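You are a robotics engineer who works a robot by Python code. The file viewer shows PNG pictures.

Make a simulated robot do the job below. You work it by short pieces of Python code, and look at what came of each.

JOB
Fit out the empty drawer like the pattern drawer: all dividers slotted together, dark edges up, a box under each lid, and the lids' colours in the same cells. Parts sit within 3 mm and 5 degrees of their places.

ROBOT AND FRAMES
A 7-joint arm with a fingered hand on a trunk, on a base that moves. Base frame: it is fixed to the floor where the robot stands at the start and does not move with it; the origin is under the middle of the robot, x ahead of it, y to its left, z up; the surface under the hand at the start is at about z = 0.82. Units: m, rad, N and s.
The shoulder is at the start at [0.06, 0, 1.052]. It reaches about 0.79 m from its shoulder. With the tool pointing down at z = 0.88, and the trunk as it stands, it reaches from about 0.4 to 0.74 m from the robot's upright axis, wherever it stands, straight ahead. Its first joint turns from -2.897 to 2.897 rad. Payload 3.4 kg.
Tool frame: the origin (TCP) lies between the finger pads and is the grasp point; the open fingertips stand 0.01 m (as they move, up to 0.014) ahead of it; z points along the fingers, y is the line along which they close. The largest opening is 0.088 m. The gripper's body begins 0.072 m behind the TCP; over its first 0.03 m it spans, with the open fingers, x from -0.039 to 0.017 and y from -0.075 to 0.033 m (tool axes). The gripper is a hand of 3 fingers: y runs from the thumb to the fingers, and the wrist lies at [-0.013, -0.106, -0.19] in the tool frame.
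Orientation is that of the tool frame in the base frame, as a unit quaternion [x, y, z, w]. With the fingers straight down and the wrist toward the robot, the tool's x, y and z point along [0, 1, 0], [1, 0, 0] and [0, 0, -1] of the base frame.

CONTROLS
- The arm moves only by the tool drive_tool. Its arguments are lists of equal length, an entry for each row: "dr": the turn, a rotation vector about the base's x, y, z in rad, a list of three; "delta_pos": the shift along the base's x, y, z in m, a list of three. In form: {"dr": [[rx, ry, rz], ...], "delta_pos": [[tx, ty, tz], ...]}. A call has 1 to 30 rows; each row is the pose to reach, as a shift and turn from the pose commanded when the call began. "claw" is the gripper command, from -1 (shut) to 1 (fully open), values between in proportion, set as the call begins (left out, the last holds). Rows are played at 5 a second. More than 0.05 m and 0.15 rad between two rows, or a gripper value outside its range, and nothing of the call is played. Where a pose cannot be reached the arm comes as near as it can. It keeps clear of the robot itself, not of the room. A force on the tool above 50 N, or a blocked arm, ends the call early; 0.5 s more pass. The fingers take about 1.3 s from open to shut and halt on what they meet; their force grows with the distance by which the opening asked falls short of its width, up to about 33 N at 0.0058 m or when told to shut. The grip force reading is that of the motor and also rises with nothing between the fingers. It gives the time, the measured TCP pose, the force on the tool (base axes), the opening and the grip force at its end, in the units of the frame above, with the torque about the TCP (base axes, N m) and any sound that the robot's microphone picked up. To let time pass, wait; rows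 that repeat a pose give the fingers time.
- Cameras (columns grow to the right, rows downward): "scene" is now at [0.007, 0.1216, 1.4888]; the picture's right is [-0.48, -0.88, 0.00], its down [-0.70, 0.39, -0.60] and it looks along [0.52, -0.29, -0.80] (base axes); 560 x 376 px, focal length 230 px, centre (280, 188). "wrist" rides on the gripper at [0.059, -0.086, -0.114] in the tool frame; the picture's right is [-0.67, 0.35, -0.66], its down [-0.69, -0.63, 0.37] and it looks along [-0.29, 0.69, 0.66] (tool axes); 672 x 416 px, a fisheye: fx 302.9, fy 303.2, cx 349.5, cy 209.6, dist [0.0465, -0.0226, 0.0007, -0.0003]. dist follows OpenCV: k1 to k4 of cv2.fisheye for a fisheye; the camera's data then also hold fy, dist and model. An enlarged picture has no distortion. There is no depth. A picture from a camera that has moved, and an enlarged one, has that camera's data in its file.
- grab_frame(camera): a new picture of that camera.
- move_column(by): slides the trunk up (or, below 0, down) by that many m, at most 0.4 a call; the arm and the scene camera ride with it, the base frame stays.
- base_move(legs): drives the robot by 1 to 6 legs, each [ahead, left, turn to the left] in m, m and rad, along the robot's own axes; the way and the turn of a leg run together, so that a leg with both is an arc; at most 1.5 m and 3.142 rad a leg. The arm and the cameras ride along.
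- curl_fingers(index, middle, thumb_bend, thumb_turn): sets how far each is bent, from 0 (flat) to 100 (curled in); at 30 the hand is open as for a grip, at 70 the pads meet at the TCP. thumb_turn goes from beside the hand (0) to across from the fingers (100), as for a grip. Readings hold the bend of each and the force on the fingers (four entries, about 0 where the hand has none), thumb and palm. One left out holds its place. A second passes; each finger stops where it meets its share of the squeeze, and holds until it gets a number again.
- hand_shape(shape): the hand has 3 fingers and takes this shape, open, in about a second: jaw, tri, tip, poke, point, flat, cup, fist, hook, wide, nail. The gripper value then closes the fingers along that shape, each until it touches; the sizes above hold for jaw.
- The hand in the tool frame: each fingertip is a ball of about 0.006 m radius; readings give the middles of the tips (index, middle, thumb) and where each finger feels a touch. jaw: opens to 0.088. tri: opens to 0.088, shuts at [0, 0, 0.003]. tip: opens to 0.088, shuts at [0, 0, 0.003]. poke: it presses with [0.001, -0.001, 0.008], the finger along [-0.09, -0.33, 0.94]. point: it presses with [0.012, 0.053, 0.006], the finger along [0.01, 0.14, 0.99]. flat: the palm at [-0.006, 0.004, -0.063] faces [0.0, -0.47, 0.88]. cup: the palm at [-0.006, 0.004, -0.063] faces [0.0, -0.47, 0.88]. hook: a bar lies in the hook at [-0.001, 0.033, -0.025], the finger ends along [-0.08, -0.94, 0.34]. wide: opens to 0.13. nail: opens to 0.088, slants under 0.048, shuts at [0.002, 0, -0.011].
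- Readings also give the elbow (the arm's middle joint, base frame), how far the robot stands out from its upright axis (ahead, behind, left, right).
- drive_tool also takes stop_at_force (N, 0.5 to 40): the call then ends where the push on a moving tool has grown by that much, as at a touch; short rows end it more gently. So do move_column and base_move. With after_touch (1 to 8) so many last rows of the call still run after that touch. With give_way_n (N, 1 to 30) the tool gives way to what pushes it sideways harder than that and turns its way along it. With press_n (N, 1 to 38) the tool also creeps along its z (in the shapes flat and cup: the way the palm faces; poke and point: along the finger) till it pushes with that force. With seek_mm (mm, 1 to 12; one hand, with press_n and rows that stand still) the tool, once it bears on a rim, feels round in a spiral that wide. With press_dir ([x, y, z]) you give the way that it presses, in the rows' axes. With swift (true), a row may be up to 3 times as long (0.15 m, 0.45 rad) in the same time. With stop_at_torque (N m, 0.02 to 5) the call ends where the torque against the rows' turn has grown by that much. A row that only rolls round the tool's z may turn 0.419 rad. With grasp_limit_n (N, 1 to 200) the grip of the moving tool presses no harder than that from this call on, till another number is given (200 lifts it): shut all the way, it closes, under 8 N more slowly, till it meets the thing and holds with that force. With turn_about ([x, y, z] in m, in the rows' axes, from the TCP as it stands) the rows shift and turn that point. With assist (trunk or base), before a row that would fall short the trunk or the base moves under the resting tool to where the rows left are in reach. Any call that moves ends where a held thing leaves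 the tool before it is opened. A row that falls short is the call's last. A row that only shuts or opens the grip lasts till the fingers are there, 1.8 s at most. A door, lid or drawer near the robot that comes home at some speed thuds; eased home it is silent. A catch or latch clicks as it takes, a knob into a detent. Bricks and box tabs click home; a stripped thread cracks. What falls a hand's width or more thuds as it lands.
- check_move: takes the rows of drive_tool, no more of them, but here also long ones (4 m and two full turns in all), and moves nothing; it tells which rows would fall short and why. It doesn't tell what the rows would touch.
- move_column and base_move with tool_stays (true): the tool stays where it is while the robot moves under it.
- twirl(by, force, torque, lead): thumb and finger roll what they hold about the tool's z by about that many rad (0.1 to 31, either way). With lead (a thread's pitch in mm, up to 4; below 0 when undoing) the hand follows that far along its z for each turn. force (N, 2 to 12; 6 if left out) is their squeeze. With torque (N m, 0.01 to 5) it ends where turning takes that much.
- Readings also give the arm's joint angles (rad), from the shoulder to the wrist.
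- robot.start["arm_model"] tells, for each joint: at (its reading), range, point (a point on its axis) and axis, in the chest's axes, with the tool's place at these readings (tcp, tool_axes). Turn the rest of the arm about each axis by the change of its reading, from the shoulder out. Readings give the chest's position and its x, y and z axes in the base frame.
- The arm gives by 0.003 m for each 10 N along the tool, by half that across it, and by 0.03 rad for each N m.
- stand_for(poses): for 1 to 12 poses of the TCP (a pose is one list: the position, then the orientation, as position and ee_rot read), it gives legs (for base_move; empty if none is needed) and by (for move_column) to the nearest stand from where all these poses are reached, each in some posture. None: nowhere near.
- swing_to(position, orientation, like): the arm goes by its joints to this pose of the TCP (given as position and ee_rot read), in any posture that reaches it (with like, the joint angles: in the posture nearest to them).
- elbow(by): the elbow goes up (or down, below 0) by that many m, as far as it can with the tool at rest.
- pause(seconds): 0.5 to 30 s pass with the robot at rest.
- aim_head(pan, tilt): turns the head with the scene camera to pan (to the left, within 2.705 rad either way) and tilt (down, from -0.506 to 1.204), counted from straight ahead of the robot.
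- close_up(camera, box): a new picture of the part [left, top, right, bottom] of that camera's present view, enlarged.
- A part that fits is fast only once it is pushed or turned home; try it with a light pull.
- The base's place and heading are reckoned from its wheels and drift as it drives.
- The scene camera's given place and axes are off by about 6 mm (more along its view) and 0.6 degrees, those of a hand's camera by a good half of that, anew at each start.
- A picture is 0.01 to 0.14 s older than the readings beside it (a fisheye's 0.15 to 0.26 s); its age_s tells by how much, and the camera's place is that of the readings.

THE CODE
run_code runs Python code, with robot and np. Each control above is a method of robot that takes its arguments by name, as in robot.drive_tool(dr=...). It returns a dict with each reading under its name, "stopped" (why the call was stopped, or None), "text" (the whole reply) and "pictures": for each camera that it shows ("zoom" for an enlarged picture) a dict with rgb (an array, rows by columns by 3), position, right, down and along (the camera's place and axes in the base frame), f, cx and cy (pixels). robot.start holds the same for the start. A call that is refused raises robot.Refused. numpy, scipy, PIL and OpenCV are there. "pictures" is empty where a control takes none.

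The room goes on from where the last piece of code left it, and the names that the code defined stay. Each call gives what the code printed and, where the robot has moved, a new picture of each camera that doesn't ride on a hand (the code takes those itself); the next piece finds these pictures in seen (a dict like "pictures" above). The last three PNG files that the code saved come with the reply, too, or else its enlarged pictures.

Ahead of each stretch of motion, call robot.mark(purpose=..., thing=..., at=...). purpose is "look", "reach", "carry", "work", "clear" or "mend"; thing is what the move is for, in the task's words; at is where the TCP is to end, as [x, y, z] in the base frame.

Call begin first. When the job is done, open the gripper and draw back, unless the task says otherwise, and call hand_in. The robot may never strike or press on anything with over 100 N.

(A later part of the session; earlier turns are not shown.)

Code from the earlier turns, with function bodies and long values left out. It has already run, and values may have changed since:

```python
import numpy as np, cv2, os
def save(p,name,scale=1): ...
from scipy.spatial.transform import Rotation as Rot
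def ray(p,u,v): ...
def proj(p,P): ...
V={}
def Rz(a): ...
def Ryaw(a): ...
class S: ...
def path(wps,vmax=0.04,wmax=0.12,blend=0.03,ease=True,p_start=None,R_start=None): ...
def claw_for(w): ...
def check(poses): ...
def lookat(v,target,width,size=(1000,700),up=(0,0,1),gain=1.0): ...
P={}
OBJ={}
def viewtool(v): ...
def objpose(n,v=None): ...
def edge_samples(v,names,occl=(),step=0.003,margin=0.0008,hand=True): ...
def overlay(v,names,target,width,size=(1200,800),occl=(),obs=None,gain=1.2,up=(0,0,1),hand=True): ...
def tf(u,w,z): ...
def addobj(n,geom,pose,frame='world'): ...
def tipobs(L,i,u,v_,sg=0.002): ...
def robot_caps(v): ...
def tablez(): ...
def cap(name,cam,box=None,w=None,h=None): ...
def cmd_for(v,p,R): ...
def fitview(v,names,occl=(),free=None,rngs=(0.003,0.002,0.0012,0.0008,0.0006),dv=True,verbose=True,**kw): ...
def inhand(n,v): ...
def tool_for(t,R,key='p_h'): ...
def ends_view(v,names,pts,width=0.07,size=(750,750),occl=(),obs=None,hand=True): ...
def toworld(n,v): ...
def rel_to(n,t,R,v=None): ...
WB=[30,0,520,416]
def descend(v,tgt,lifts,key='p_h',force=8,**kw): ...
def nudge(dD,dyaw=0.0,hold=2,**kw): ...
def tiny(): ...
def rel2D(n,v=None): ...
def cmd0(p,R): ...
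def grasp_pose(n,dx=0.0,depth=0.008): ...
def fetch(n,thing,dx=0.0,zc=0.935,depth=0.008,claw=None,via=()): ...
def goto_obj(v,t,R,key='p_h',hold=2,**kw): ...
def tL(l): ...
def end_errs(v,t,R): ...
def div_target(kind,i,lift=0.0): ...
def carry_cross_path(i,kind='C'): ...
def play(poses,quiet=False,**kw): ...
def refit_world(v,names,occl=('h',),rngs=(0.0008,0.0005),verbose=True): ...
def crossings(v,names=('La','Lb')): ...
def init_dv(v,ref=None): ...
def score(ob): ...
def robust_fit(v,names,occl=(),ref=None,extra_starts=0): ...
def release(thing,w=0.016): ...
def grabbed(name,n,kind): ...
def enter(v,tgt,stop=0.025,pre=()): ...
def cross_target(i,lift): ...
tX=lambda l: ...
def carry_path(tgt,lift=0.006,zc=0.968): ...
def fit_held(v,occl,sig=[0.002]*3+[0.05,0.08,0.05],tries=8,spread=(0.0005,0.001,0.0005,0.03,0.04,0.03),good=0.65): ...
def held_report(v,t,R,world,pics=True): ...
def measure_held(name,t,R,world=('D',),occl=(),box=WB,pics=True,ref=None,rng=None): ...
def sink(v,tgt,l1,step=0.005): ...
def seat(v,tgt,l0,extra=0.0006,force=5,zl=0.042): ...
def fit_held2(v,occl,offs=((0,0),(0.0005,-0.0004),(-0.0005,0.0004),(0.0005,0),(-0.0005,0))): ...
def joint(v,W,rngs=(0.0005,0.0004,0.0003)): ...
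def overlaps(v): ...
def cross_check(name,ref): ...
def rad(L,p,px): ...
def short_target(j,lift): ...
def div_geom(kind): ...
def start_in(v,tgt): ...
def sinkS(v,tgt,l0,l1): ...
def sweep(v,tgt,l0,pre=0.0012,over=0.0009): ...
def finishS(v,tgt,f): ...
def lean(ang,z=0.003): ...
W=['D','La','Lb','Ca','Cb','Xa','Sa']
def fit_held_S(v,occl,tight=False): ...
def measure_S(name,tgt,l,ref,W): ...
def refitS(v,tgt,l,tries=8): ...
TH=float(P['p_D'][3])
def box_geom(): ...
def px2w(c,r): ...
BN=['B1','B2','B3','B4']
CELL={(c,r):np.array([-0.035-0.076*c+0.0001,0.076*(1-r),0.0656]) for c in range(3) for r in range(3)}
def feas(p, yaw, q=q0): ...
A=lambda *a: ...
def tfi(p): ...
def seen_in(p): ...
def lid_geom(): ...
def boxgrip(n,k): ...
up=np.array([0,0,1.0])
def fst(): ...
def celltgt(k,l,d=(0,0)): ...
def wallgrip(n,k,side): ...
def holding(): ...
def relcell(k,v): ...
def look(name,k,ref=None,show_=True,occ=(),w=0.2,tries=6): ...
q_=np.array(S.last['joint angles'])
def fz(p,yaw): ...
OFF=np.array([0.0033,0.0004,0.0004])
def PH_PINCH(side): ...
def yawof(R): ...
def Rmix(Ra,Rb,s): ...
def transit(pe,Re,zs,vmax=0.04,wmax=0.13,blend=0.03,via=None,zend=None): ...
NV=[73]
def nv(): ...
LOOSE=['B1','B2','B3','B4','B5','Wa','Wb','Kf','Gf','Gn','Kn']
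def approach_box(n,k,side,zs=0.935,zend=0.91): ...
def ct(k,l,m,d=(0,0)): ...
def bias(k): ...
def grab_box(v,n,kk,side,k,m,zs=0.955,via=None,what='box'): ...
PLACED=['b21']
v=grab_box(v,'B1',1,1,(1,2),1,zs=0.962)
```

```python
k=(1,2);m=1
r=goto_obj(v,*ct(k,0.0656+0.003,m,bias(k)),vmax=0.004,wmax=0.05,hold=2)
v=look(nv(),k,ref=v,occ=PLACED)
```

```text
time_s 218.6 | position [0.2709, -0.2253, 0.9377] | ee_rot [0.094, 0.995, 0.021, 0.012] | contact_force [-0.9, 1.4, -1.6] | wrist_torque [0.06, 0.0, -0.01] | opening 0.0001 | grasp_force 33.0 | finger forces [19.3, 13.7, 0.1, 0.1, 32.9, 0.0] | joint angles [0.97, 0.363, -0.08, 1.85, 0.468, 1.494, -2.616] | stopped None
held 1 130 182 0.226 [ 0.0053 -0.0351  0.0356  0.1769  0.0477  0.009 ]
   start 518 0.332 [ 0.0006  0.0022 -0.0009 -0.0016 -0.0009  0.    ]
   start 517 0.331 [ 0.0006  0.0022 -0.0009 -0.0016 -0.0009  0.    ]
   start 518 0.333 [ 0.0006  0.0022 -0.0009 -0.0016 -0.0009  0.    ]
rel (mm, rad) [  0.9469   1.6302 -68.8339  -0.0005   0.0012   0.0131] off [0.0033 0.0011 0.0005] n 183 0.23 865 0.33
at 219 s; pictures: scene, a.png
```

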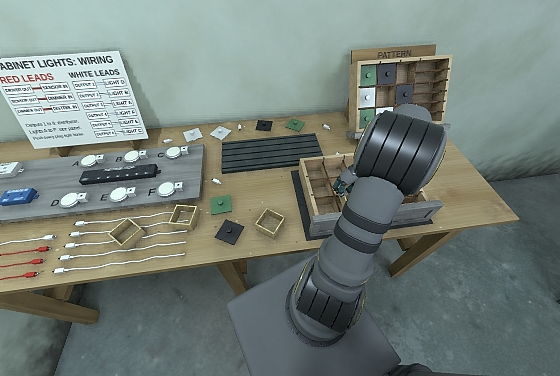

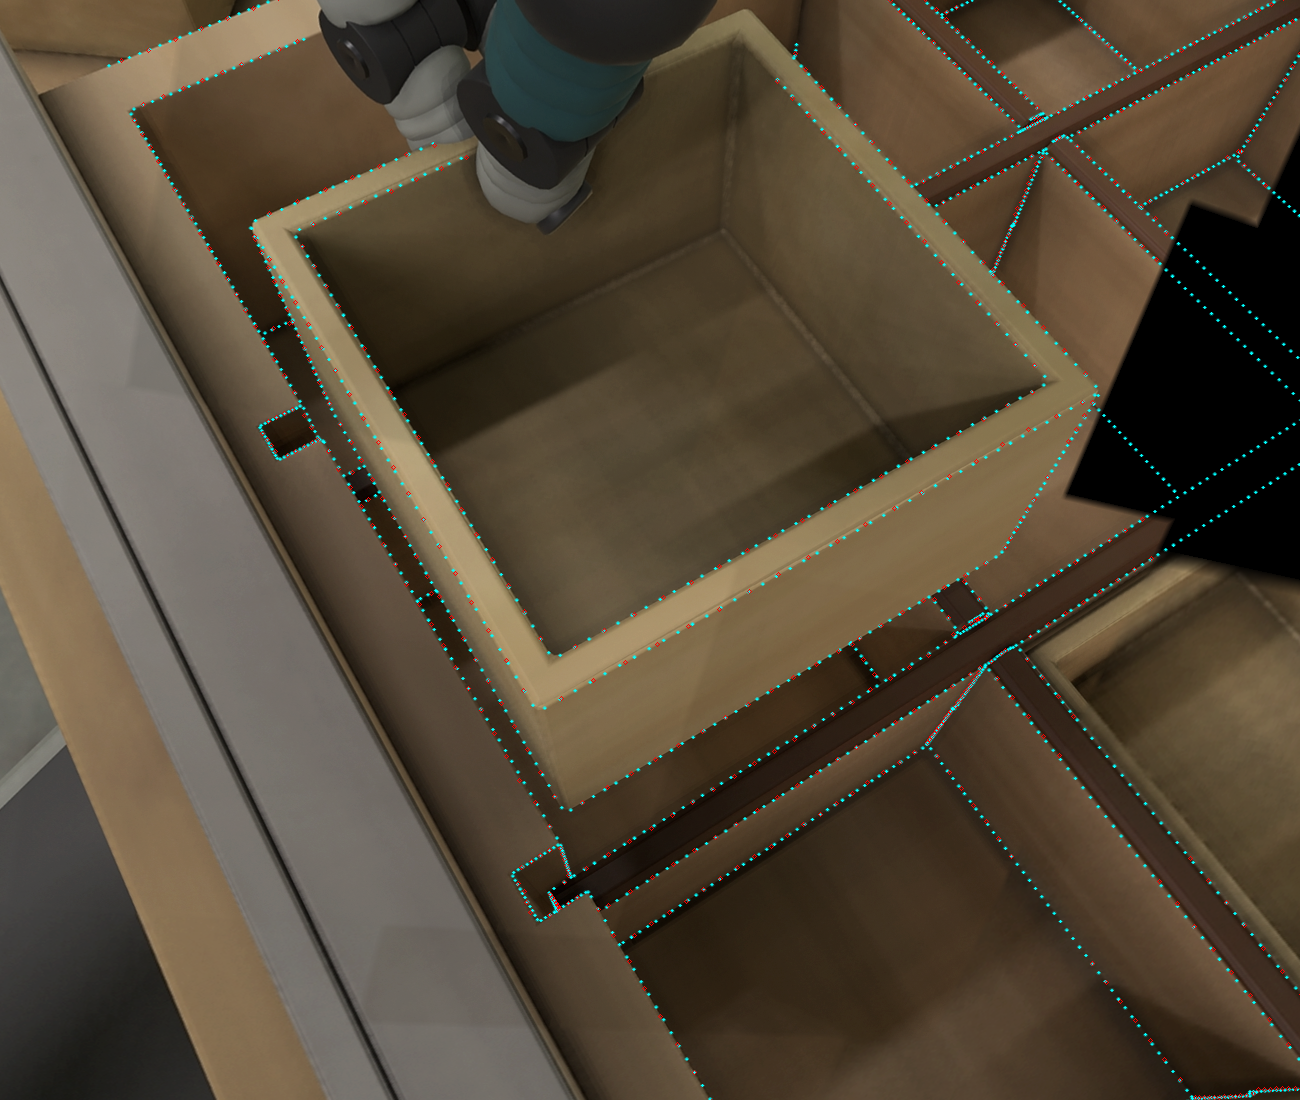

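```python
def tgtfn(k,m):
    b=bias(k);return lambda l:ct(k,l,m,b*np.clip((l-0.050)/0.012,0,1))
def enter(v,k,m):
    l0=-relcell(k,v)[2]/1000
    ls=[l for l in (0.069,0.0665,0.063,0.058,0.053,0.049,0.0455,0.042) if l<l0-0.001]+[0.038]*3
    r=descend(v,tgtfn(k,m),ls,force=4)
    v=look(nv(),k,ref=v,occ=PLACED);a=relcell(k,v)
    ok=(not r['stopped']) and abs(a[2]+38)<1.5 and np.abs(a[3:5]).max()<0.025
    return v,ok
def seat(v,k,m):
    r=descend(v,tgtfn(k,m),[0.034,0.029,0.024,0.020,0.018,0.018],force=4)
    if r['stopped']: fst();return None
    robot.mark(purpose='clear',thing='box',at=[float(x) for x in S.p+up*0.02])
    r=play([(S.p,S.R),(S.p,S.R),(S.p+up*0.008,S.R),(S.p+up*0.018,S.R)],claw=claw_for(0.02),quiet=True);print(r['text'][-40:])
    v2=cap(nv(),'wrist',WB);n='b%d%d'%k
    addobj(n,box_geom,[*CELL[k],0,0,0],'D');PLACED.append(n)
    ob=robust_fit(v2,W,occl=PLACED,ref=v)
    o1=fitview(v2,[n],occl=W,free={'p_'+n:[0.001,0.001,0.002,0.02,0.02,0.02]},dv=False,rngs=(0.0015,0.001,0.0006));print((P['p_'+n][:3]-CELL[k])*1000)
    save(overlay(v2,[n],celltgt(k,0.04)[0],0.16,(1000,900),obs=o1,occl=W),'b.png');return v2
v,ok=enter(v,k,m);print(ok)
if ok: v=seat(v,k,m)
```

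```text
time_s 220.8 | position [0.2701, -0.2267, 0.9082] | ee_rot [0.084, 0.996, 0.022, 0.012] | contact_force [0.9, 0.1, -0.1] | wrist_torque [0.0, 0.01, -0.02] | opening 0.0001 | grasp_force 33.7 | finger forces [18.2, 14.4, 0.0, 0.0, 32.8, 0.0] | joint angles [0.976, 0.433, -0.077, 1.866, 0.464, 1.426, -2.672] | stopped None
held 1 91 145 0.299 [ 0.0051 -0.035   0.0357  0.1808  0.0482  0.0028]
   start 422 0.345 [ 0.0022  0.     -0.0009  0.0004 -0.0006 -0.0001]
   start 422 0.347 [ 0.0022  0.     -0.0009  0.0004 -0.0006 -0.0001]
   start 422 0.347 [ 0.0022  0.     -0.0009  0.0004 -0.0006 -0.0001]
rel (mm, rad) [ -0.724    0.5026 -37.3651  -0.003    0.0017  -0.0034] off [ 0.0032  0.0003 -0.0001] n 155 0.33 726 0.35
True
time_s 222.4 | position [0.2689, -0.2249, 0.8881] | ee_rot [0.084, 0.996, 0.02, 0.013] | contact_force [0.6, 0.6, -0.4] | wrist_torque [0.05, -0.01, -0.01] | opening 0.0001 | grasp_force 33.2 | finger forces [18.0, 15.2, 0.0, 0.1, 33.2, 0.0] | joint angles [0.977, 0.473, -0.073, 1.88, 0.471, 1.377, -2.697] | stopped None
0, 1.0]]
head pan, tilt: [-0.501, 0.932]
   start 483 0.297 [ 0.001  -0.001   0.      0.0002 -0.0002 -0.0018]
   start 482 0.301 [ 0.001  -0.001   0.      0.0002 -0.0002 -0.0018]
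   start 482 0.3 [ 0.001  -0.001   0.      0.0002 -0.0002 -0.0018]
w77 (113, 0.3661157019164575, 0.9469026548672567) {'b12': 113}
p_b12      [-0.1106 -0.0765  0.0657 -0.0016  0.0001  0.0013] +- [0.0003 0.0003 0.0003 0.0026 0.0061 0.0054]
[ 0.2869 -0.517   0.1079]
at 225 s; pictures: scene, a.png, b.png
```

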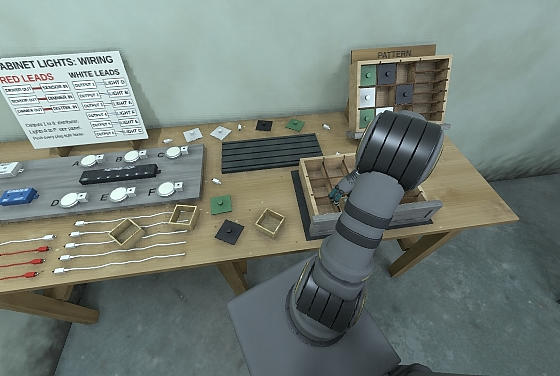

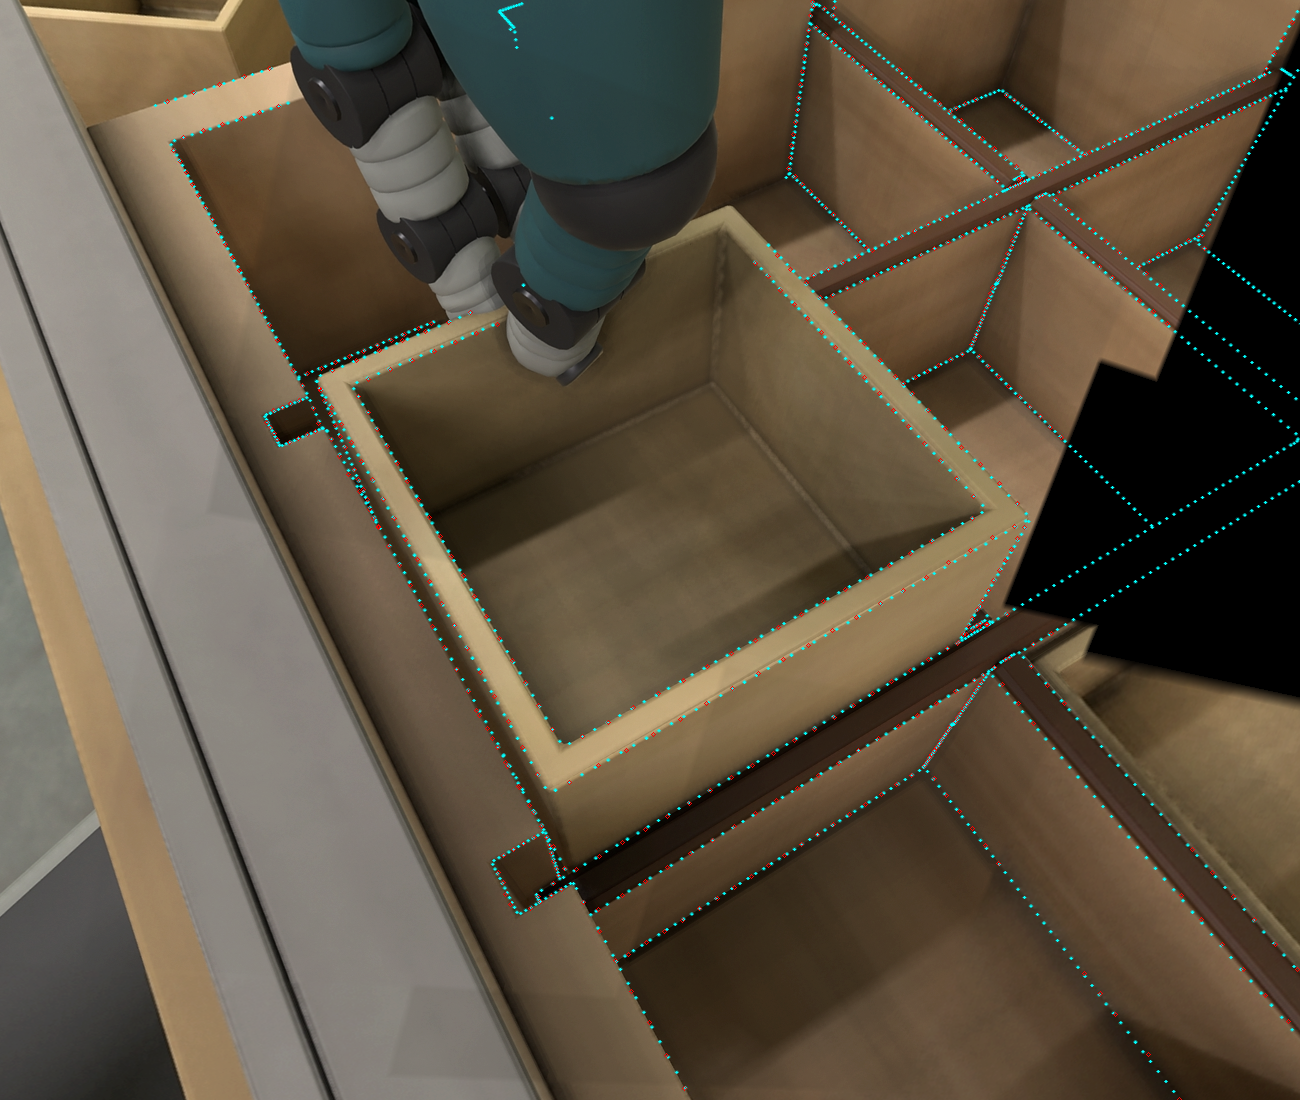

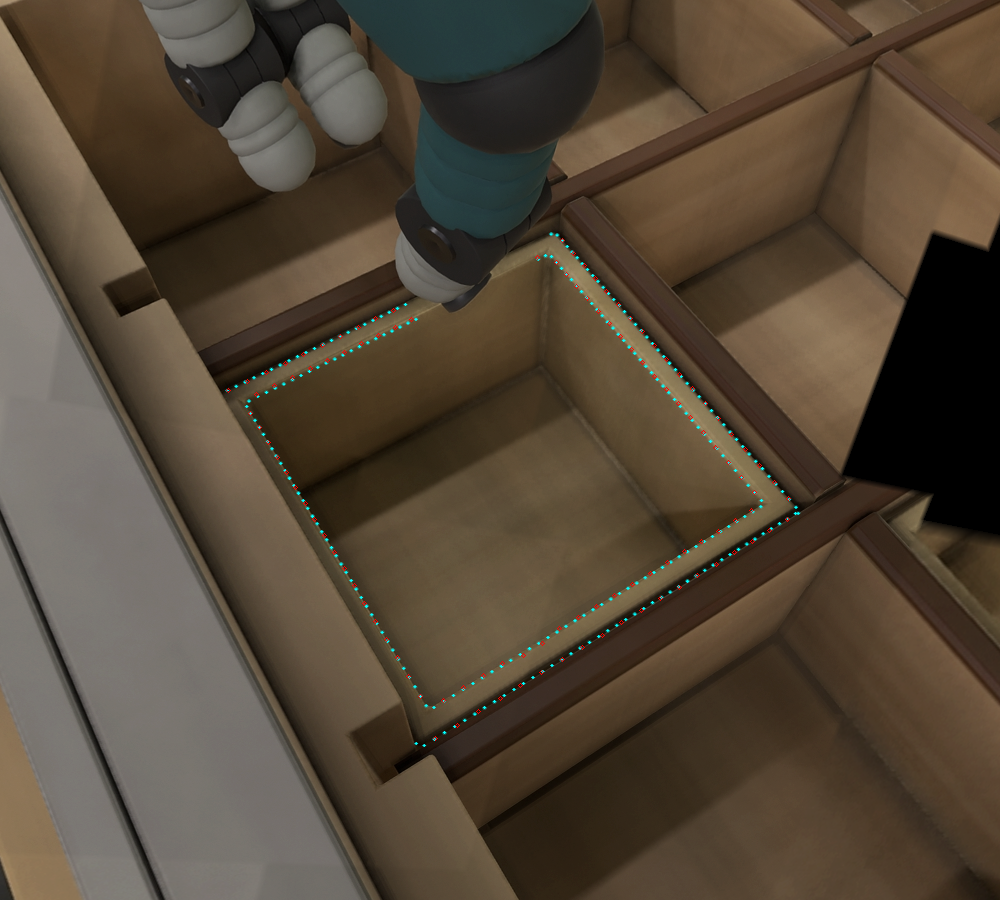

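```python
v=approach_box('B2',2,-1,zs=0.935,zend=0.925)
```

```text
9 every row is in reach
fingertips at the last pose, as now bent (base frame): [[0.336, -0.03, 0.947], [0.348, -0.023, 0.947], [0.359, -0.055, 0.946]]
time_s 226.9 | position [0.3497, -0.0413, 0.8792] | ee_rot [-0.29, 0.957, 0.021, -0.015] | contact_force [-1.1, 0.6, 0.4] | wrist_torque [0.03, 0.01, 0.02] | opening 0.0192 | grasp_force 0.1 | finger forces [0.0, 0.0, 0.0, 0.1, 0.0, 0.0] | joint angles [0.508, 0.489, 0.195, 1.904, 0.318, 1.342, -2.627] | stopped None
   start 48 0.432 [-0.0011  0.0025  0.0004  0.001   0.0014  0.001 ]
   start 80 0.325 [-0.0021 -0.0006 -0.0023  0.0001  0.0009  0.0047]
   start 80 0.324 [-0.0021 -0.0006 -0.0023  0.0001  0.0009  0.0047]
w78 (493, 0.3743004570602797, 0.9979716024340771) {'B2': 139, 'B3': 87, 'Gn': 136, 'Kn': 6, 'D': 125}
p_B2       [ 0.3342 -0.0142  0.8211 -1.0189  0.0015  0.0017] +- [0.0001 0.0001 0.0002 0.0021 0.0017 0.0016]
dv_w78     [-0.0016 -0.0045 -0.0026 -0.0004  0.0006  0.0041] +- [0.0008 0.0009 0.0003 0.0002 0.0001 0.0002]
off [0.0033 0.0006 0.003 ] [-0.003   0.0272  0.0618 -3.1078 -0.0446  0.0203]
at 227 s; pictures: scene, a.png
```

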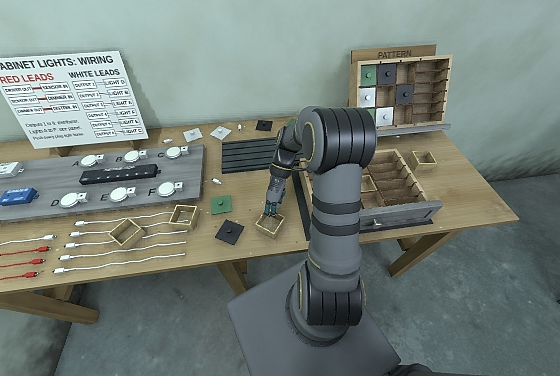

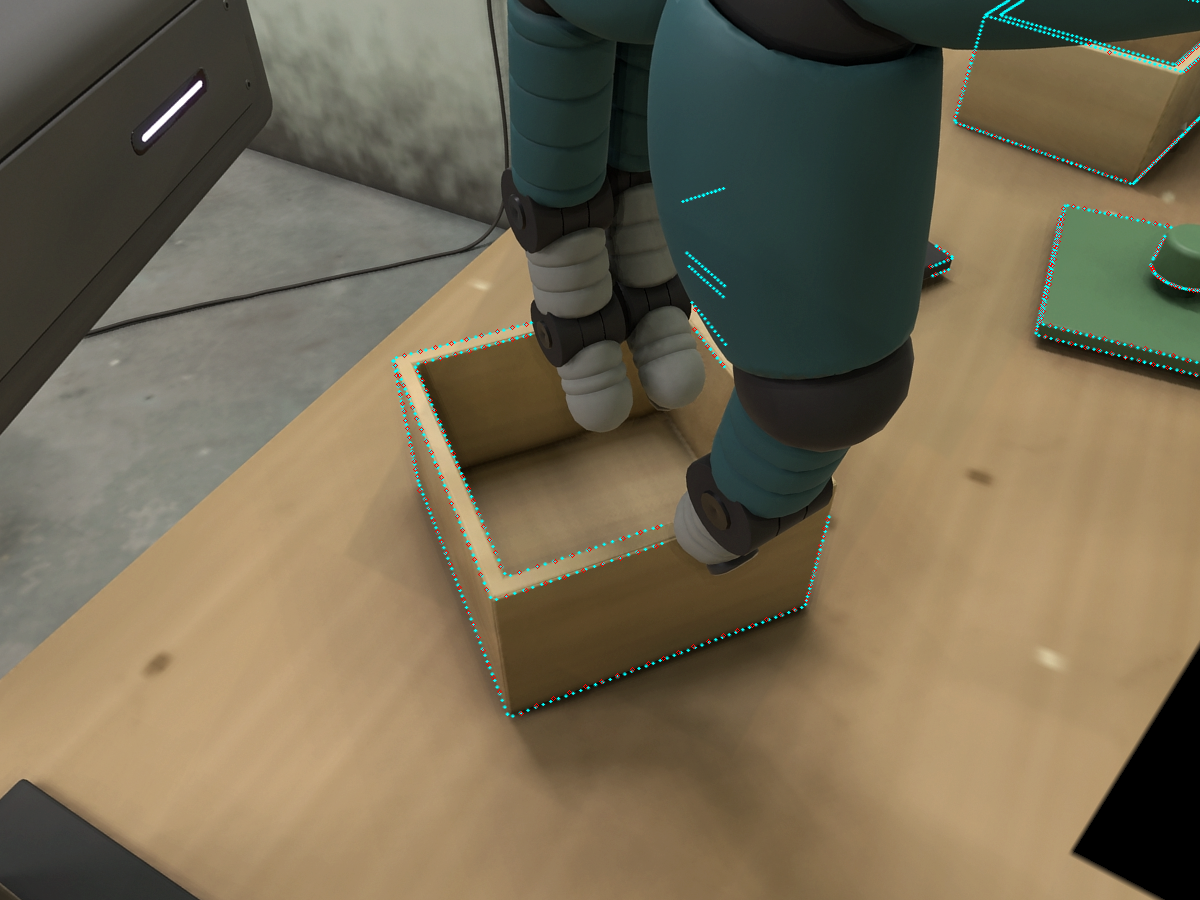

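```python
v0=v;v=cap(nv(),'wrist',WB);P['dv_'+v['name']][:]=P['dv_'+v0['name']]
print(v['full'].get('age_s'),v0['full'].get('age_s'))
ob=fitview(v,['B2','B3','Gn','Kn','D'],occl=W[1:],rngs=(0.003,0.002,0.001,0.0006));print(viewtool(v)[0]-S.p)
L=lookat(v,[0.17,0.05,0.82],0.5,(1200,900),gain=1.5);save(L,'a.png');Lc=L
```

```text
0.228 0.228
w79 (494, 0.3732693831654156, 0.9959514170040485) {'B2': 140, 'B3': 87, 'Gn': 135, 'Kn': 7, 'D': 125}
dv_w79     [-0.0016 -0.0045 -0.0026 -0.0004  0.0006  0.0041] +- [0.0008 0.0008 0.0003 0.0001 0.0001 0.0001]
[0.0033 0.0006 0.003 ]
at 227 s; pictures: a.png
```

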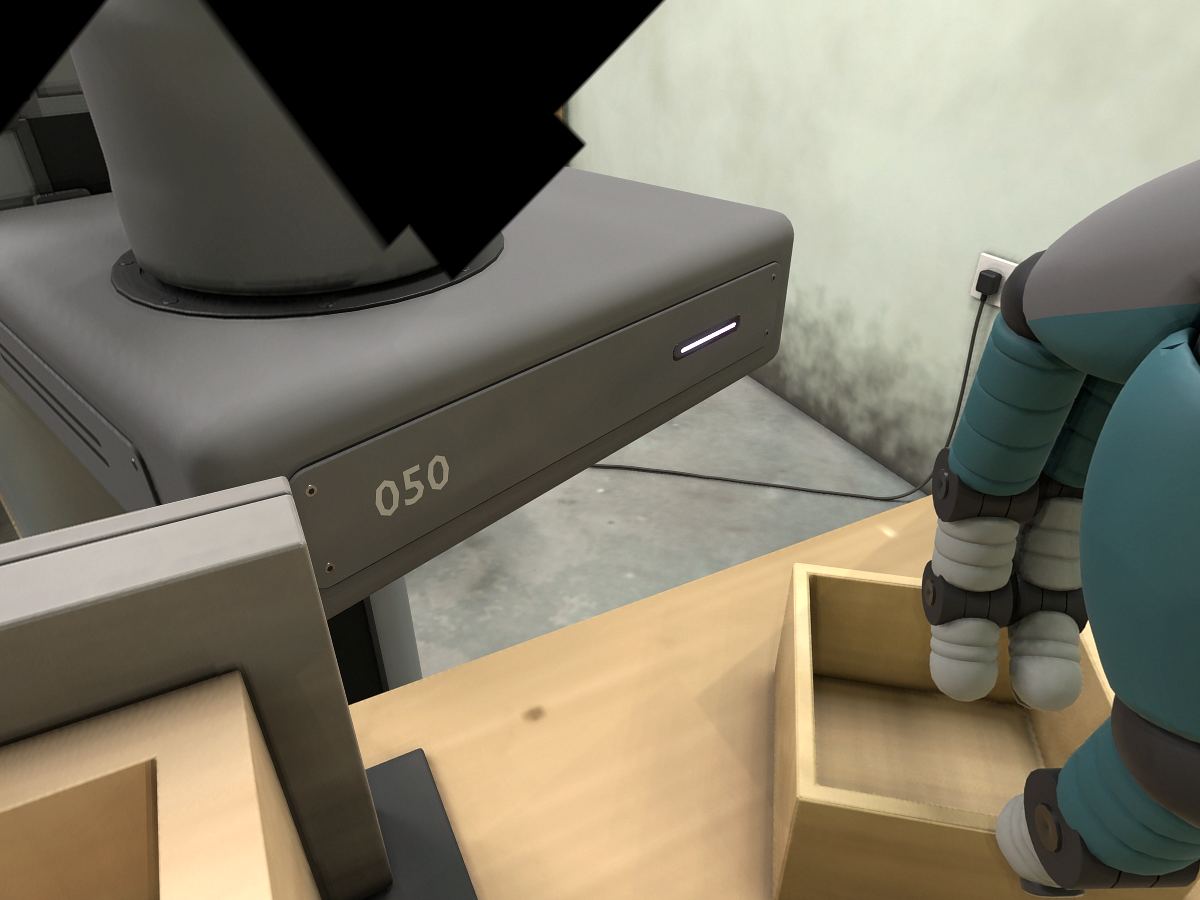

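```python
def hitx(L,c,x):
    d=ray(L,*A(*c));return L['position']+d*(x-L['position'][0])/d[0]
for x in (0.165,0.17,0.175):
    print(x,[hitx(Lc,c,x).round(4) for c in [(793,232),(778,352),(760,368),(596,466),(332,617),(778,262),(296,470)]])
v2=cap('s8','scene',[240,170,300,250],30,27)
o,Rt=viewtool(v)
L=lookat(v2,o,0.14,(1000,900),gain=1.3)
for oo,col in ((o,(255,0,0)),(S.p+OFF,(0,255,0))):
    for cc in oo+np.array(S.last['fingertips'])@Rt.T:
        uv=proj(L,cc);r_=L['f']*0.006/np.linalg.norm(cc-L['position']);cv2.circle(L['rgb'],tuple(np.round(uv).astype(int)),int(r_),col,1)
for s in edge_samples(v2,['B2'],[],step=0.001,margin=0.0,hand=False):
    for q in proj(L,s['X']): cv2.circle(L['rgb'],(int(q[0]),int(q[1])),1,(0,255,255),-1)
save(L,'a.png');print(S.p,S.last['position'],S.last['chest position'])
```

```text
0.165 [array([0.165 , 0.1963, 0.8786]), array([0.165 , 0.1975, 0.8129]), array([0.165 , 0.1805, 0.8094]), array([0.165 , 0.0528, 0.8084]), array([ 0.165 , -0.0736,  0.8101]), array([0.165 , 0.1853, 0.866 ]), array([ 0.165 , -0.0732,  0.8678])]
0.17 [array([0.17  , 0.1872, 0.8816]), array([0.17  , 0.1884, 0.8176]), array([0.17  , 0.1718, 0.8141]), array([0.17  , 0.0475, 0.8132]), array([ 0.17  , -0.0756,  0.8149]), array([0.17  , 0.1765, 0.8693]), array([ 0.17  , -0.0752,  0.8711])]
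0.175 [array([0.175 , 0.1781, 0.8845]), array([0.175 , 0.1792, 0.8223]), array([0.175 , 0.1631, 0.8189]), array([0.175 , 0.0422, 0.818 ]), array([ 0.175 , -0.0775,  0.8196]), array([0.175 , 0.1677, 0.8726]), array([ 0.175 , -0.0772,  0.8743])]
[ 0.3459 -0.0409  0.8786] [0.3497, -0.0413, 0.8792] [-0.0007, -0.0008, 1.0521]
at 227 s; pictures: a.png
```

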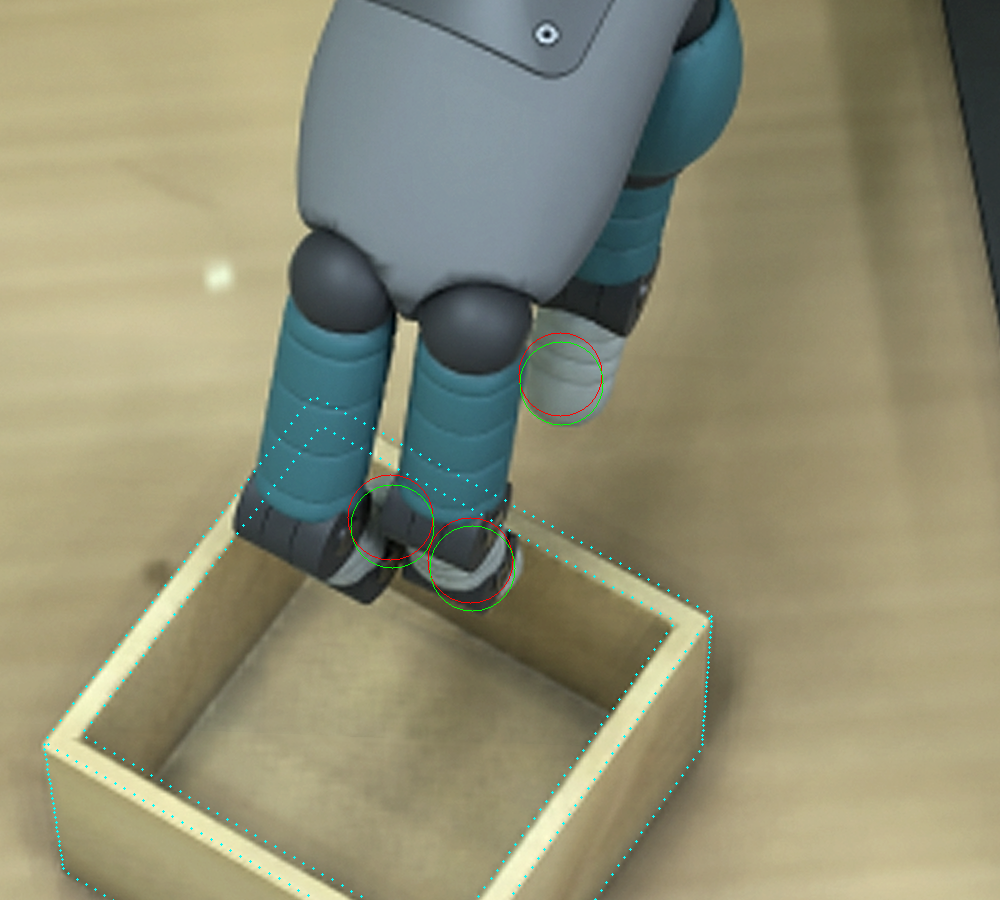

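```python
def fixz(v):
    dz=(viewtool(v)[0]-v['cmd'][0])[2]-OFF[2]
    if dz>0.001: v['cmd']=(v['cmd'][0]+up*dz,v['cmd'][1]);print('stale by',dz)
fixz(v)
def bias(k): return np.array([-0.0015*(k[0]==0),0.0015*((k[1]==2)-(k[1]==0))])
def grab_box(v,n,kk,side,k,m,zs=0.955,via=None):
    t,R=objpose(n);P['p_h'][:]=PH_PINCH(side);OBJ['h']['geom']=box_geom
    pg,Rg=cmd_for(v,*tool_for(t,Ryaw(P['p_'+n][3]+kk*np.pi/2)));print('corr',pg-S.p)
    ps=path([(pg+up*0.01,Rg),(pg,Rg)],vmax=0.009,blend=0.002,ease=False)
    r=play(ps+[ps[-1]],quiet=True)
    r=play([(S.p,S.R)],claw=-1,quiet=True);fst()
    if not holding(): print('NOT HOLDING');return None
    robot.mark(purpose='carry',thing='box',at=[float(x) for x in tool_for(*ct(k,0.018,m))[0]])
    r=play([(S.p+up*0.006,S.R),(S.p+up*0.018,S.R)],quiet=True)
    v=cap(nv(),'wrist',WB);ob=fit_held(v,[],sig=[0.002]*3+[0.1,0.05,0.05],tries=6,good=0.55,spread=(0.002,0.001,0.0005,0.06,0.02,0.02))
    if score(ob)<40: P['p_h'][:]=PH_PINCH(side);print('nominal')
    ph,Rh=cmd0(*tool_for(*ct(k,0.0656+0.006,m,bias(k))))
    ps=transit(ph,Rh,zs,vmax=0.035,wmax=0.11,blend=0.025,via=via)
    c=check(ps)
    if not c.startswith('every'): print(c);return None
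    r=play(ps+[ps[-1]]*3);fst()
    if not holding(): print('LOST');return None
    LOOSE.remove(n)
    return look(nv(),k,occ=PLACED)
k=(0,2);m=1
v=grab_box(v,'B2',2,-1,k,m,zs=0.968)
```

```text
stale by 0.002568711005036373
corr [ 0.0003 -0.0007 -0.0203]
{'touch': [[0.0047, 0.0016, 0.0036], [-0.0102, 0.001, 0.0016], [0.0, -0.0019, 0.0016]], 'finger forces': [18.4, 8.7, 0.1, 0.1, 27.1, 0.0], 'opening': 0.0001, 'grasp_force': 32.9, 'mean force': [-0.14, -0.13, -0.03], 'fingertips': [[0.0046, 0.0047, 0.004], [-0.0101, 0.0053, 0.0028], [-0.0002, -0.0048, 0.0021]]}
held 1 86 120 0.193 [-0.0041  0.0286  0.0412  0.0389  0.0951 -0.0398]
time_s 233.7 | position [0.2736, -0.2196, 0.9414] | ee_rot [0.156, 0.986, 0.052, -0.008] | contact_force [-0.2, -0.6, 0.1] | wrist_torque [-0.01, 0.04, -0.02] | opening 0.0001 | grasp_force 33.5 | finger forces [20.9, 10.6, 0.1, 0.0, 31.5, 0.0] | joint angles [0.946, 0.372, -0.129, 1.857, 0.538, 1.52, -2.524] | stopped None
{'touch': [[0.0048, 0.002, 0.0037], [-0.0092, 0.0022, 0.0023], [-0.0005, -0.0021, 0.0012]], 'finger forces': [20.9, 10.6, 0.1, 0.0, 31.5, 0.0], 'opening': 0.0001, 'grasp_force': 33.5, 'mean force': [-0.33, 0.05, -0.05], 'fingertips': [[0.0054, 0.0055, 0.0035], [-0.0086, 0.0054, 0.0028], [-0.0002, -0.0048, 0.0021]]}
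held 1 81 119 0.237 [-0.0019  0.028   0.0424 -0.0181  0.1207 -0.0251]
   start 508 0.323 [ 0.0018  0.0001 -0.0001 -0.0011 -0.0005 -0.0001]
   start 508 0.32 [ 0.0018  0.0001 -0.0001 -0.0011 -0.0005 -0.0001]
   start 508 0.322 [ 0.0018  0.0001 -0.0001 -0.0011 -0.0005 -0.0001]
rel (mm, rad) [ -1.8925  -1.2799 -69.7812   0.0074  -0.0177  -0.0582] off [ 0.0028  0.0005 -0.0004] n 119 0.24 846 0.32
at 234 s; pictures: scene, a.png
```

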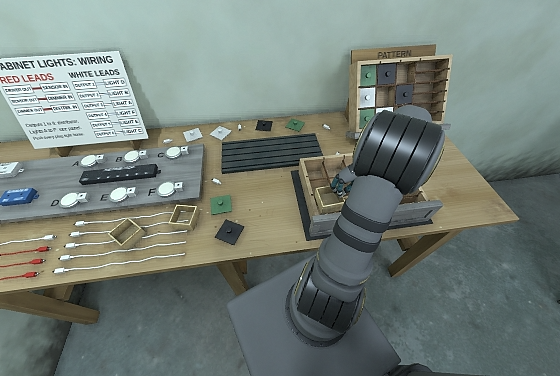

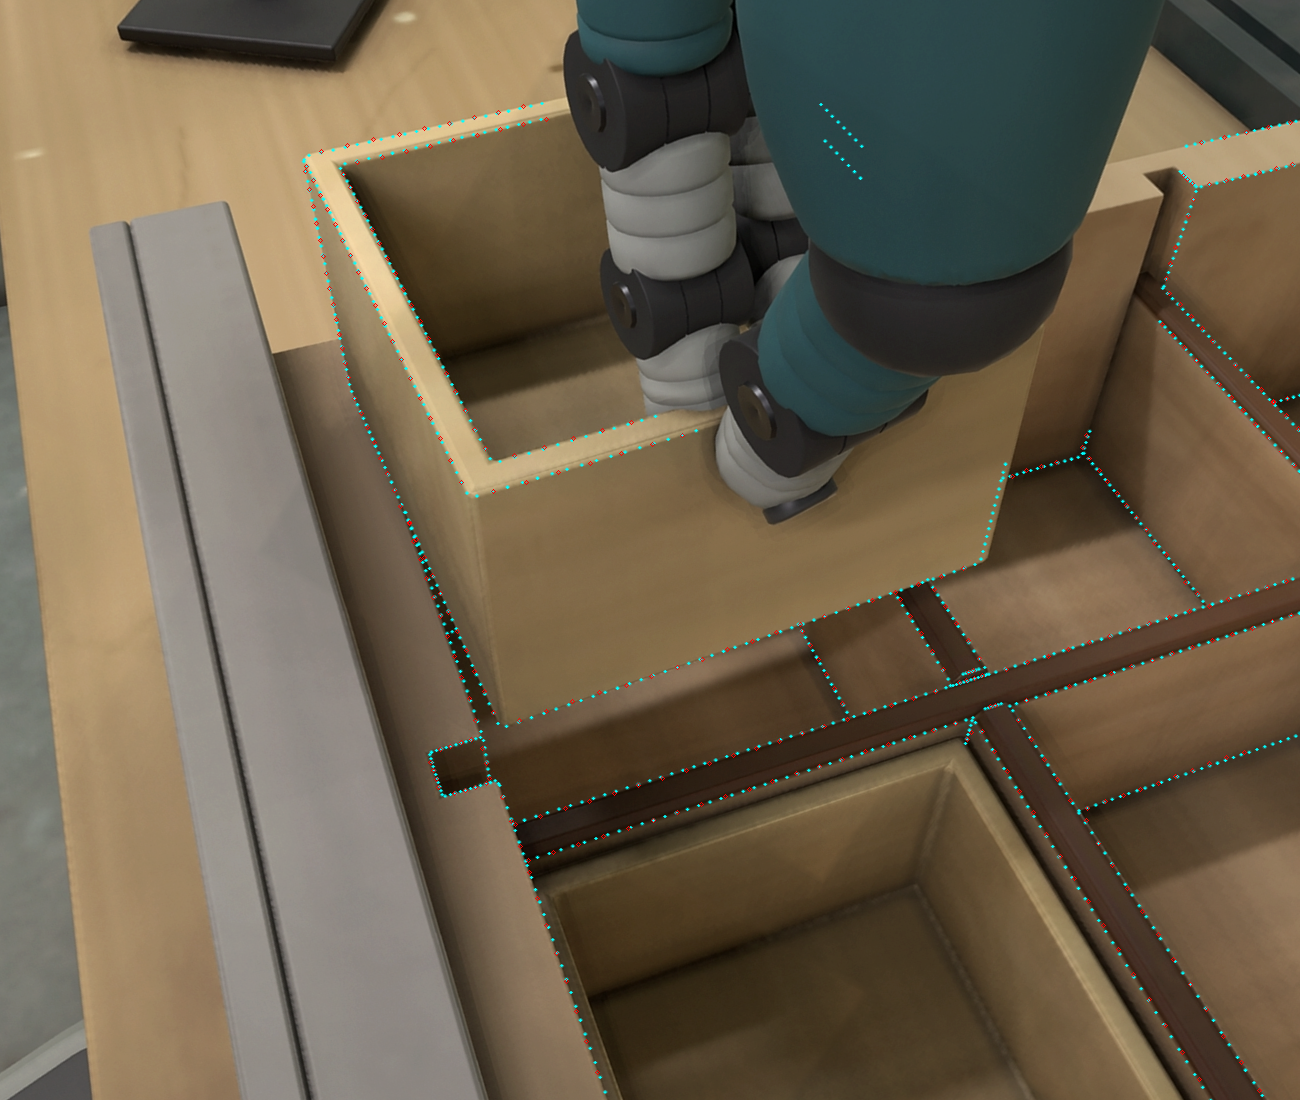

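```python
def lift_min():
    a=P['p_h'];M=Rz(a[3])@Rot.from_rotvec([a[4],a[5],0]).as_matrix();T=(np.array(S.last['fingertips'])+[0,-0.001,0]-a[:3])@M
    out=np.abs(T[:,1])>0.033;h=(-T[out,2]).min()
    return 0.045-(h-0.0068)+0.0008,(0.0397+T[:,2]).round(4)
print(lift_min())
def enter(v,k,m):
    a=relcell(k,v);l0=-a[2]/1000;b=bias(k)
    big=np.abs(a[:2]/1000-b).max()>0.0012 or abs(a[5])>0.03
    ls=([min(l0,0.0705),min(l0-0.0005,0.0695)] if big else [])+[l for l in (0.0685,0.0665,0.063,0.058,0.053,0.049,0.0455,0.042) if l<l0-0.0005]+[0.038]*3
    r=descend(v,tgtfn(k,m),ls,force=4)
    v=look(nv(),k,ref=v,occ=PLACED);a=relcell(k,v)
    ok=(not r['stopped']) and abs(a[2]+38)<1.5 and np.abs(a[3:5]).max()<0.025
    return v,ok
def seat(v,k,m):
    lm,dep=lift_min();print('lift',lm,dep)
    r=descend(v,tgtfn(k,m),[0.034,0.029,0.024,lm+0.002,lm,lm],force=4)
    if r['stopped']: fst();return None
    robot.mark(purpose='clear',thing='box',at=[float(x) for x in S.p+up*0.02])
    r=play([(S.p,S.R),(S.p,S.R),(S.p+up*0.008,S.R),(S.p+up*0.018,S.R)],claw=claw_for(0.02),quiet=True);print(r['text'][-40:])
    v2=cap(nv(),'wrist',WB);n='b%d%d'%k
    addobj(n,box_geom,[*CELL[k],0,0,0],'D');PLACED.append(n)
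    ob=robust_fit(v2,W,occl=PLACED,ref=v)
    o1=fitview(v2,[n],occl=W,free={'p_'+n:[0.001,0.001,0.002,0.02,0.02,0.02]},dv=False,rngs=(0.0015,0.001,0.0006));print((P['p_'+n][:3]-CELL[k])*1000)
    save(overlay(v2,[n],celltgt(k,0.04)[0],0.16,(1000,900),obs=o1,occl=W),'b.png');return v2
v,ok=enter(v,k,m);print(ok)
if ok: v=seat(v,k,m)
```

```text
(np.float64(0.01656655015566422), array([0.0037, 0.0034, 0.0037]))
time_s 236.5 | position [0.2728, -0.2168, 0.9105] | ee_rot [0.186, 0.981, 0.058, 0.002] | contact_force [0.5, 0.6, 0.2] | wrist_torque [0.05, 0.0, -0.03] | opening 0.0001 | grasp_force 32.8 | finger forces [20.9, 10.7, 0.1, 0.0, 31.2, 0.1] | joint angles [0.965, 0.428, -0.133, 1.906, 0.592, 1.429, -2.567] | stopped None
held 1 54 80 0.203 [-0.0015  0.0272  0.0413 -0.0227  0.1194 -0.0236]
   start 341 0.395 [ 0.0024  0.0003  0.0005 -0.0006  0.0001 -0.0004]
   start 341 0.395 [ 0.0024  0.0003  0.0005 -0.0006  0.0001 -0.0004]
   start 341 0.395 [ 0.0024  0.0003  0.0005 -0.0006  0.0001 -0.0004]
rel (mm, rad) [ -0.8884   0.3968 -39.3896  -0.0024   0.0002  -0.0009] off [ 0.0033  0.0005 -0.    ] n 81 0.21 617 0.39
True
lift 0.017576948544400128 [0.0047 0.0044 0.0047]
time_s 238.0 | position [0.2736, -0.2156, 0.8875] | ee_rot [0.186, 0.981, 0.058, 0.002] | contact_force [-0.5, -0.4, -0.4] | wrist_torque [0.02, -0.01, -0.03] | opening 0.0001 | grasp_force 33.0 | finger forces [20.9, 10.8, 0.1, 0.1, 31.7, 0.1] | joint angles [0.97, 0.478, -0.127, 1.916, 0.602, 1.377, -2.602] | stopped None
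0, 1.0]]
head pan, tilt: [-0.501, 0.932]
   start 340 0.39 [ 0.0005 -0.0004  0.0008 -0.0009  0.0008 -0.0016]
   start 340 0.388 [ 0.0005 -0.0004  0.0008 -0.0009  0.0008 -0.0016]
   start 340 0.388 [ 0.0005 -0.0004  0.0008 -0.0009  0.0008 -0.0016]
w83 (29, 0.21903379278671303, 1.0) {'b02': 29}
p_b02      [-0.0352 -0.0761  0.066  -0.0035 -0.0015  0.0214] +- [0.0008 0.0005 0.0006 0.0105 0.008  0.0066]
[-0.3467 -0.091   0.4382]
at 240 s; pictures: scene, a.png, b.png
```

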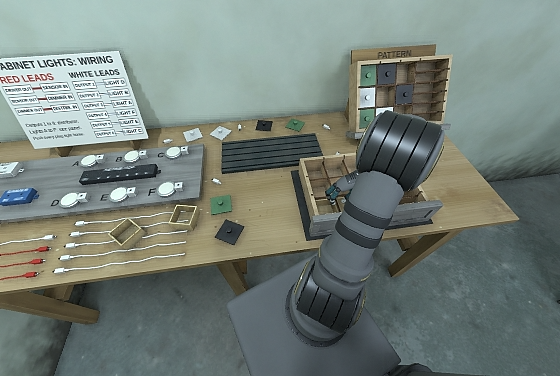

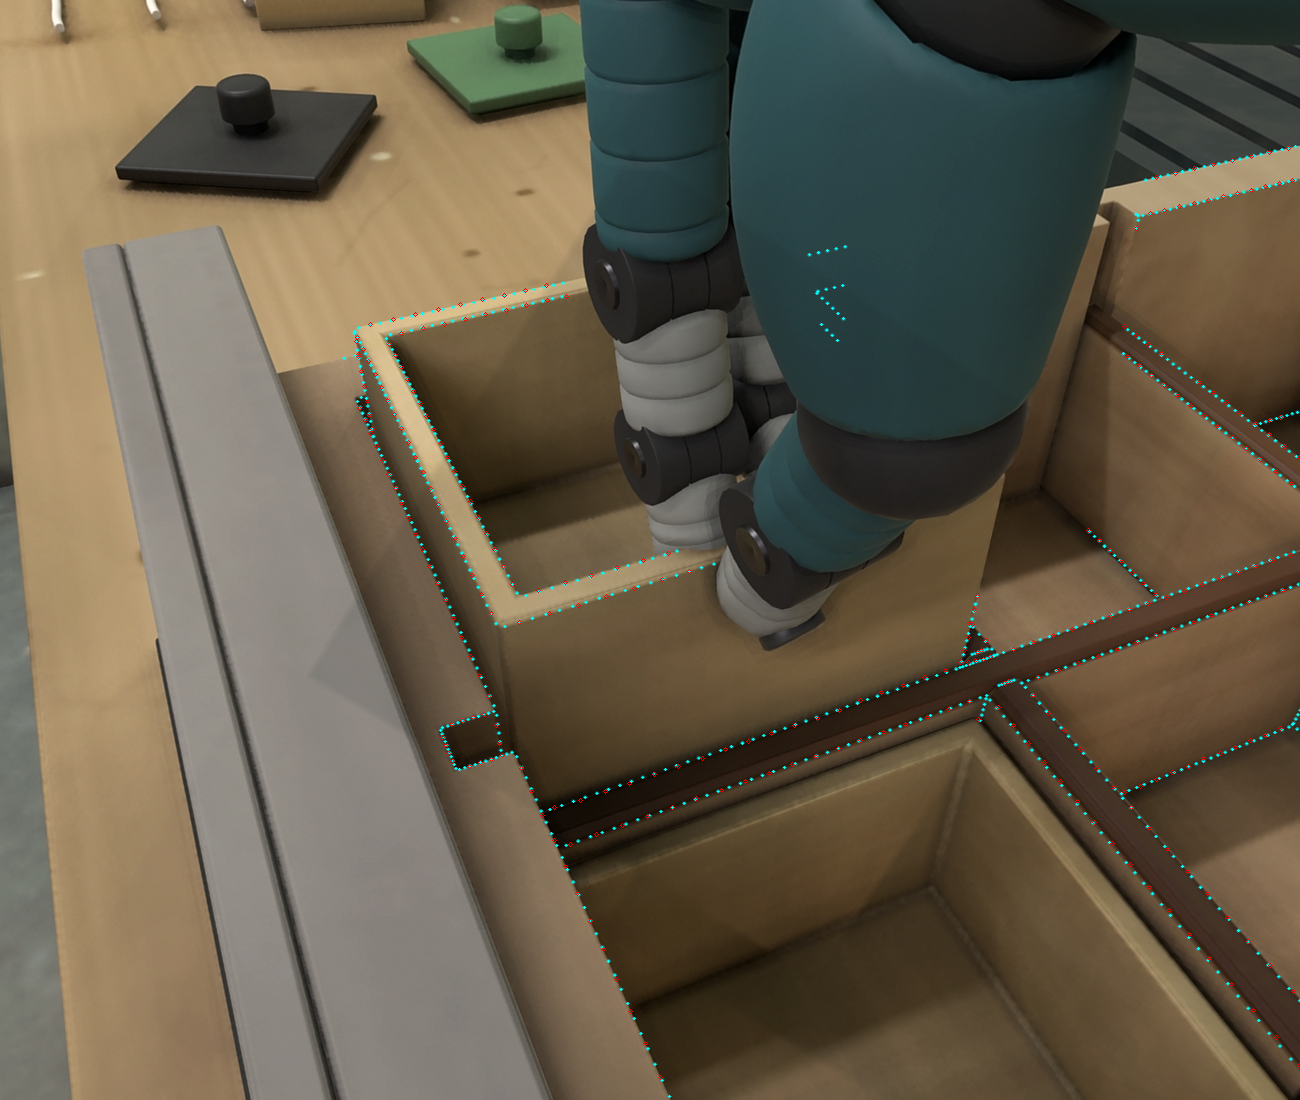

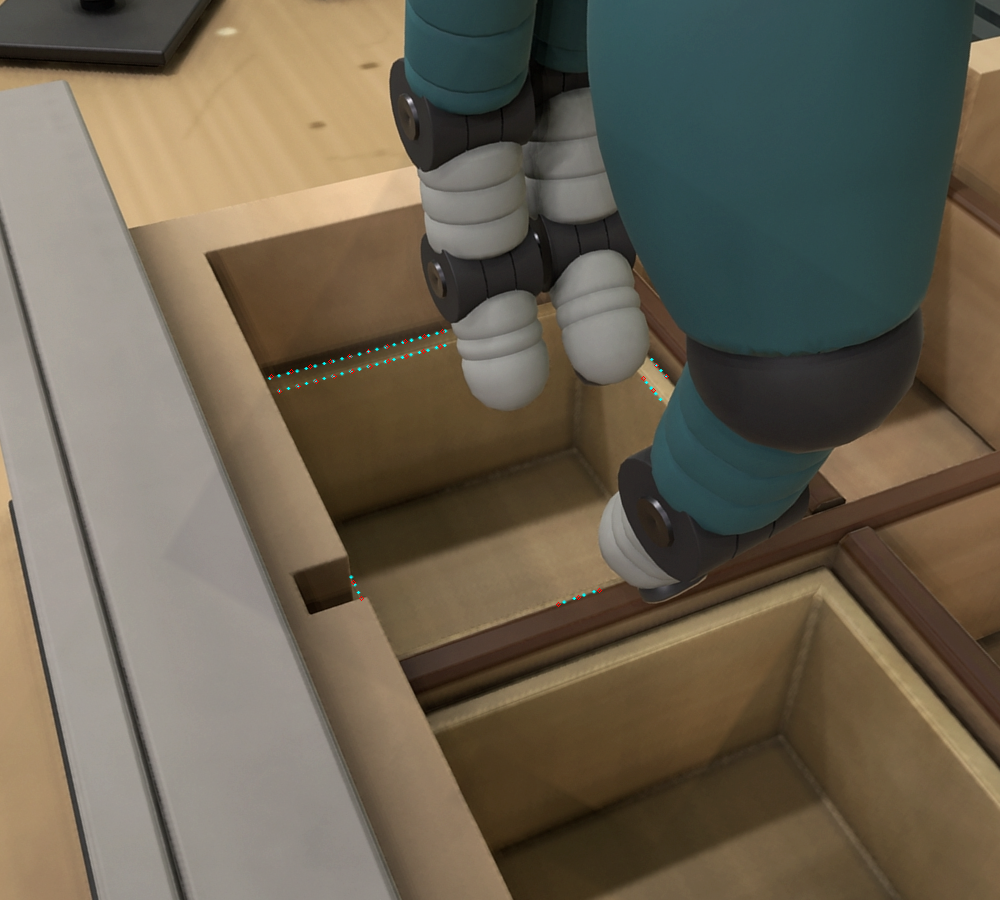

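```python
v=V['s5']
La_=lookat(v,tf(0.35,1.0,0.3),0.9,(750,700),gain=1.8);Lb_=lookat(v,tf(0.33,0.24,0.3),0.6,(750,700),gain=1.8)
Lc_=lookat(V['s1'],tf(0.33,-0.62,0.3),0.9,(750,700),gain=1.8);Ld_=lookat(V['s0'],tf(0.33,-0.62,0.3),0.9,(750,700),gain=1.8)
save(np.vstack([np.hstack([La_['rgb'],Lb_['rgb']]),np.hstack([Lc_['rgb'],Ld_['rgb']])]),'a.png')
for vn in ['w74','w80','w81']:
    print(vn,V[vn]['cmd'][0])
save(np.hstack([V['w78']['full']['rgb'],V['w74']['full']['rgb']]),'b.png')
```

```text
w74 [ 0.2667 -0.2266  0.9404]
w80 [ 0.3461 -0.0416  0.8763]
w81 [ 0.2693 -0.2184  0.9412]
at 240 s; pictures: a.png, b.png
```

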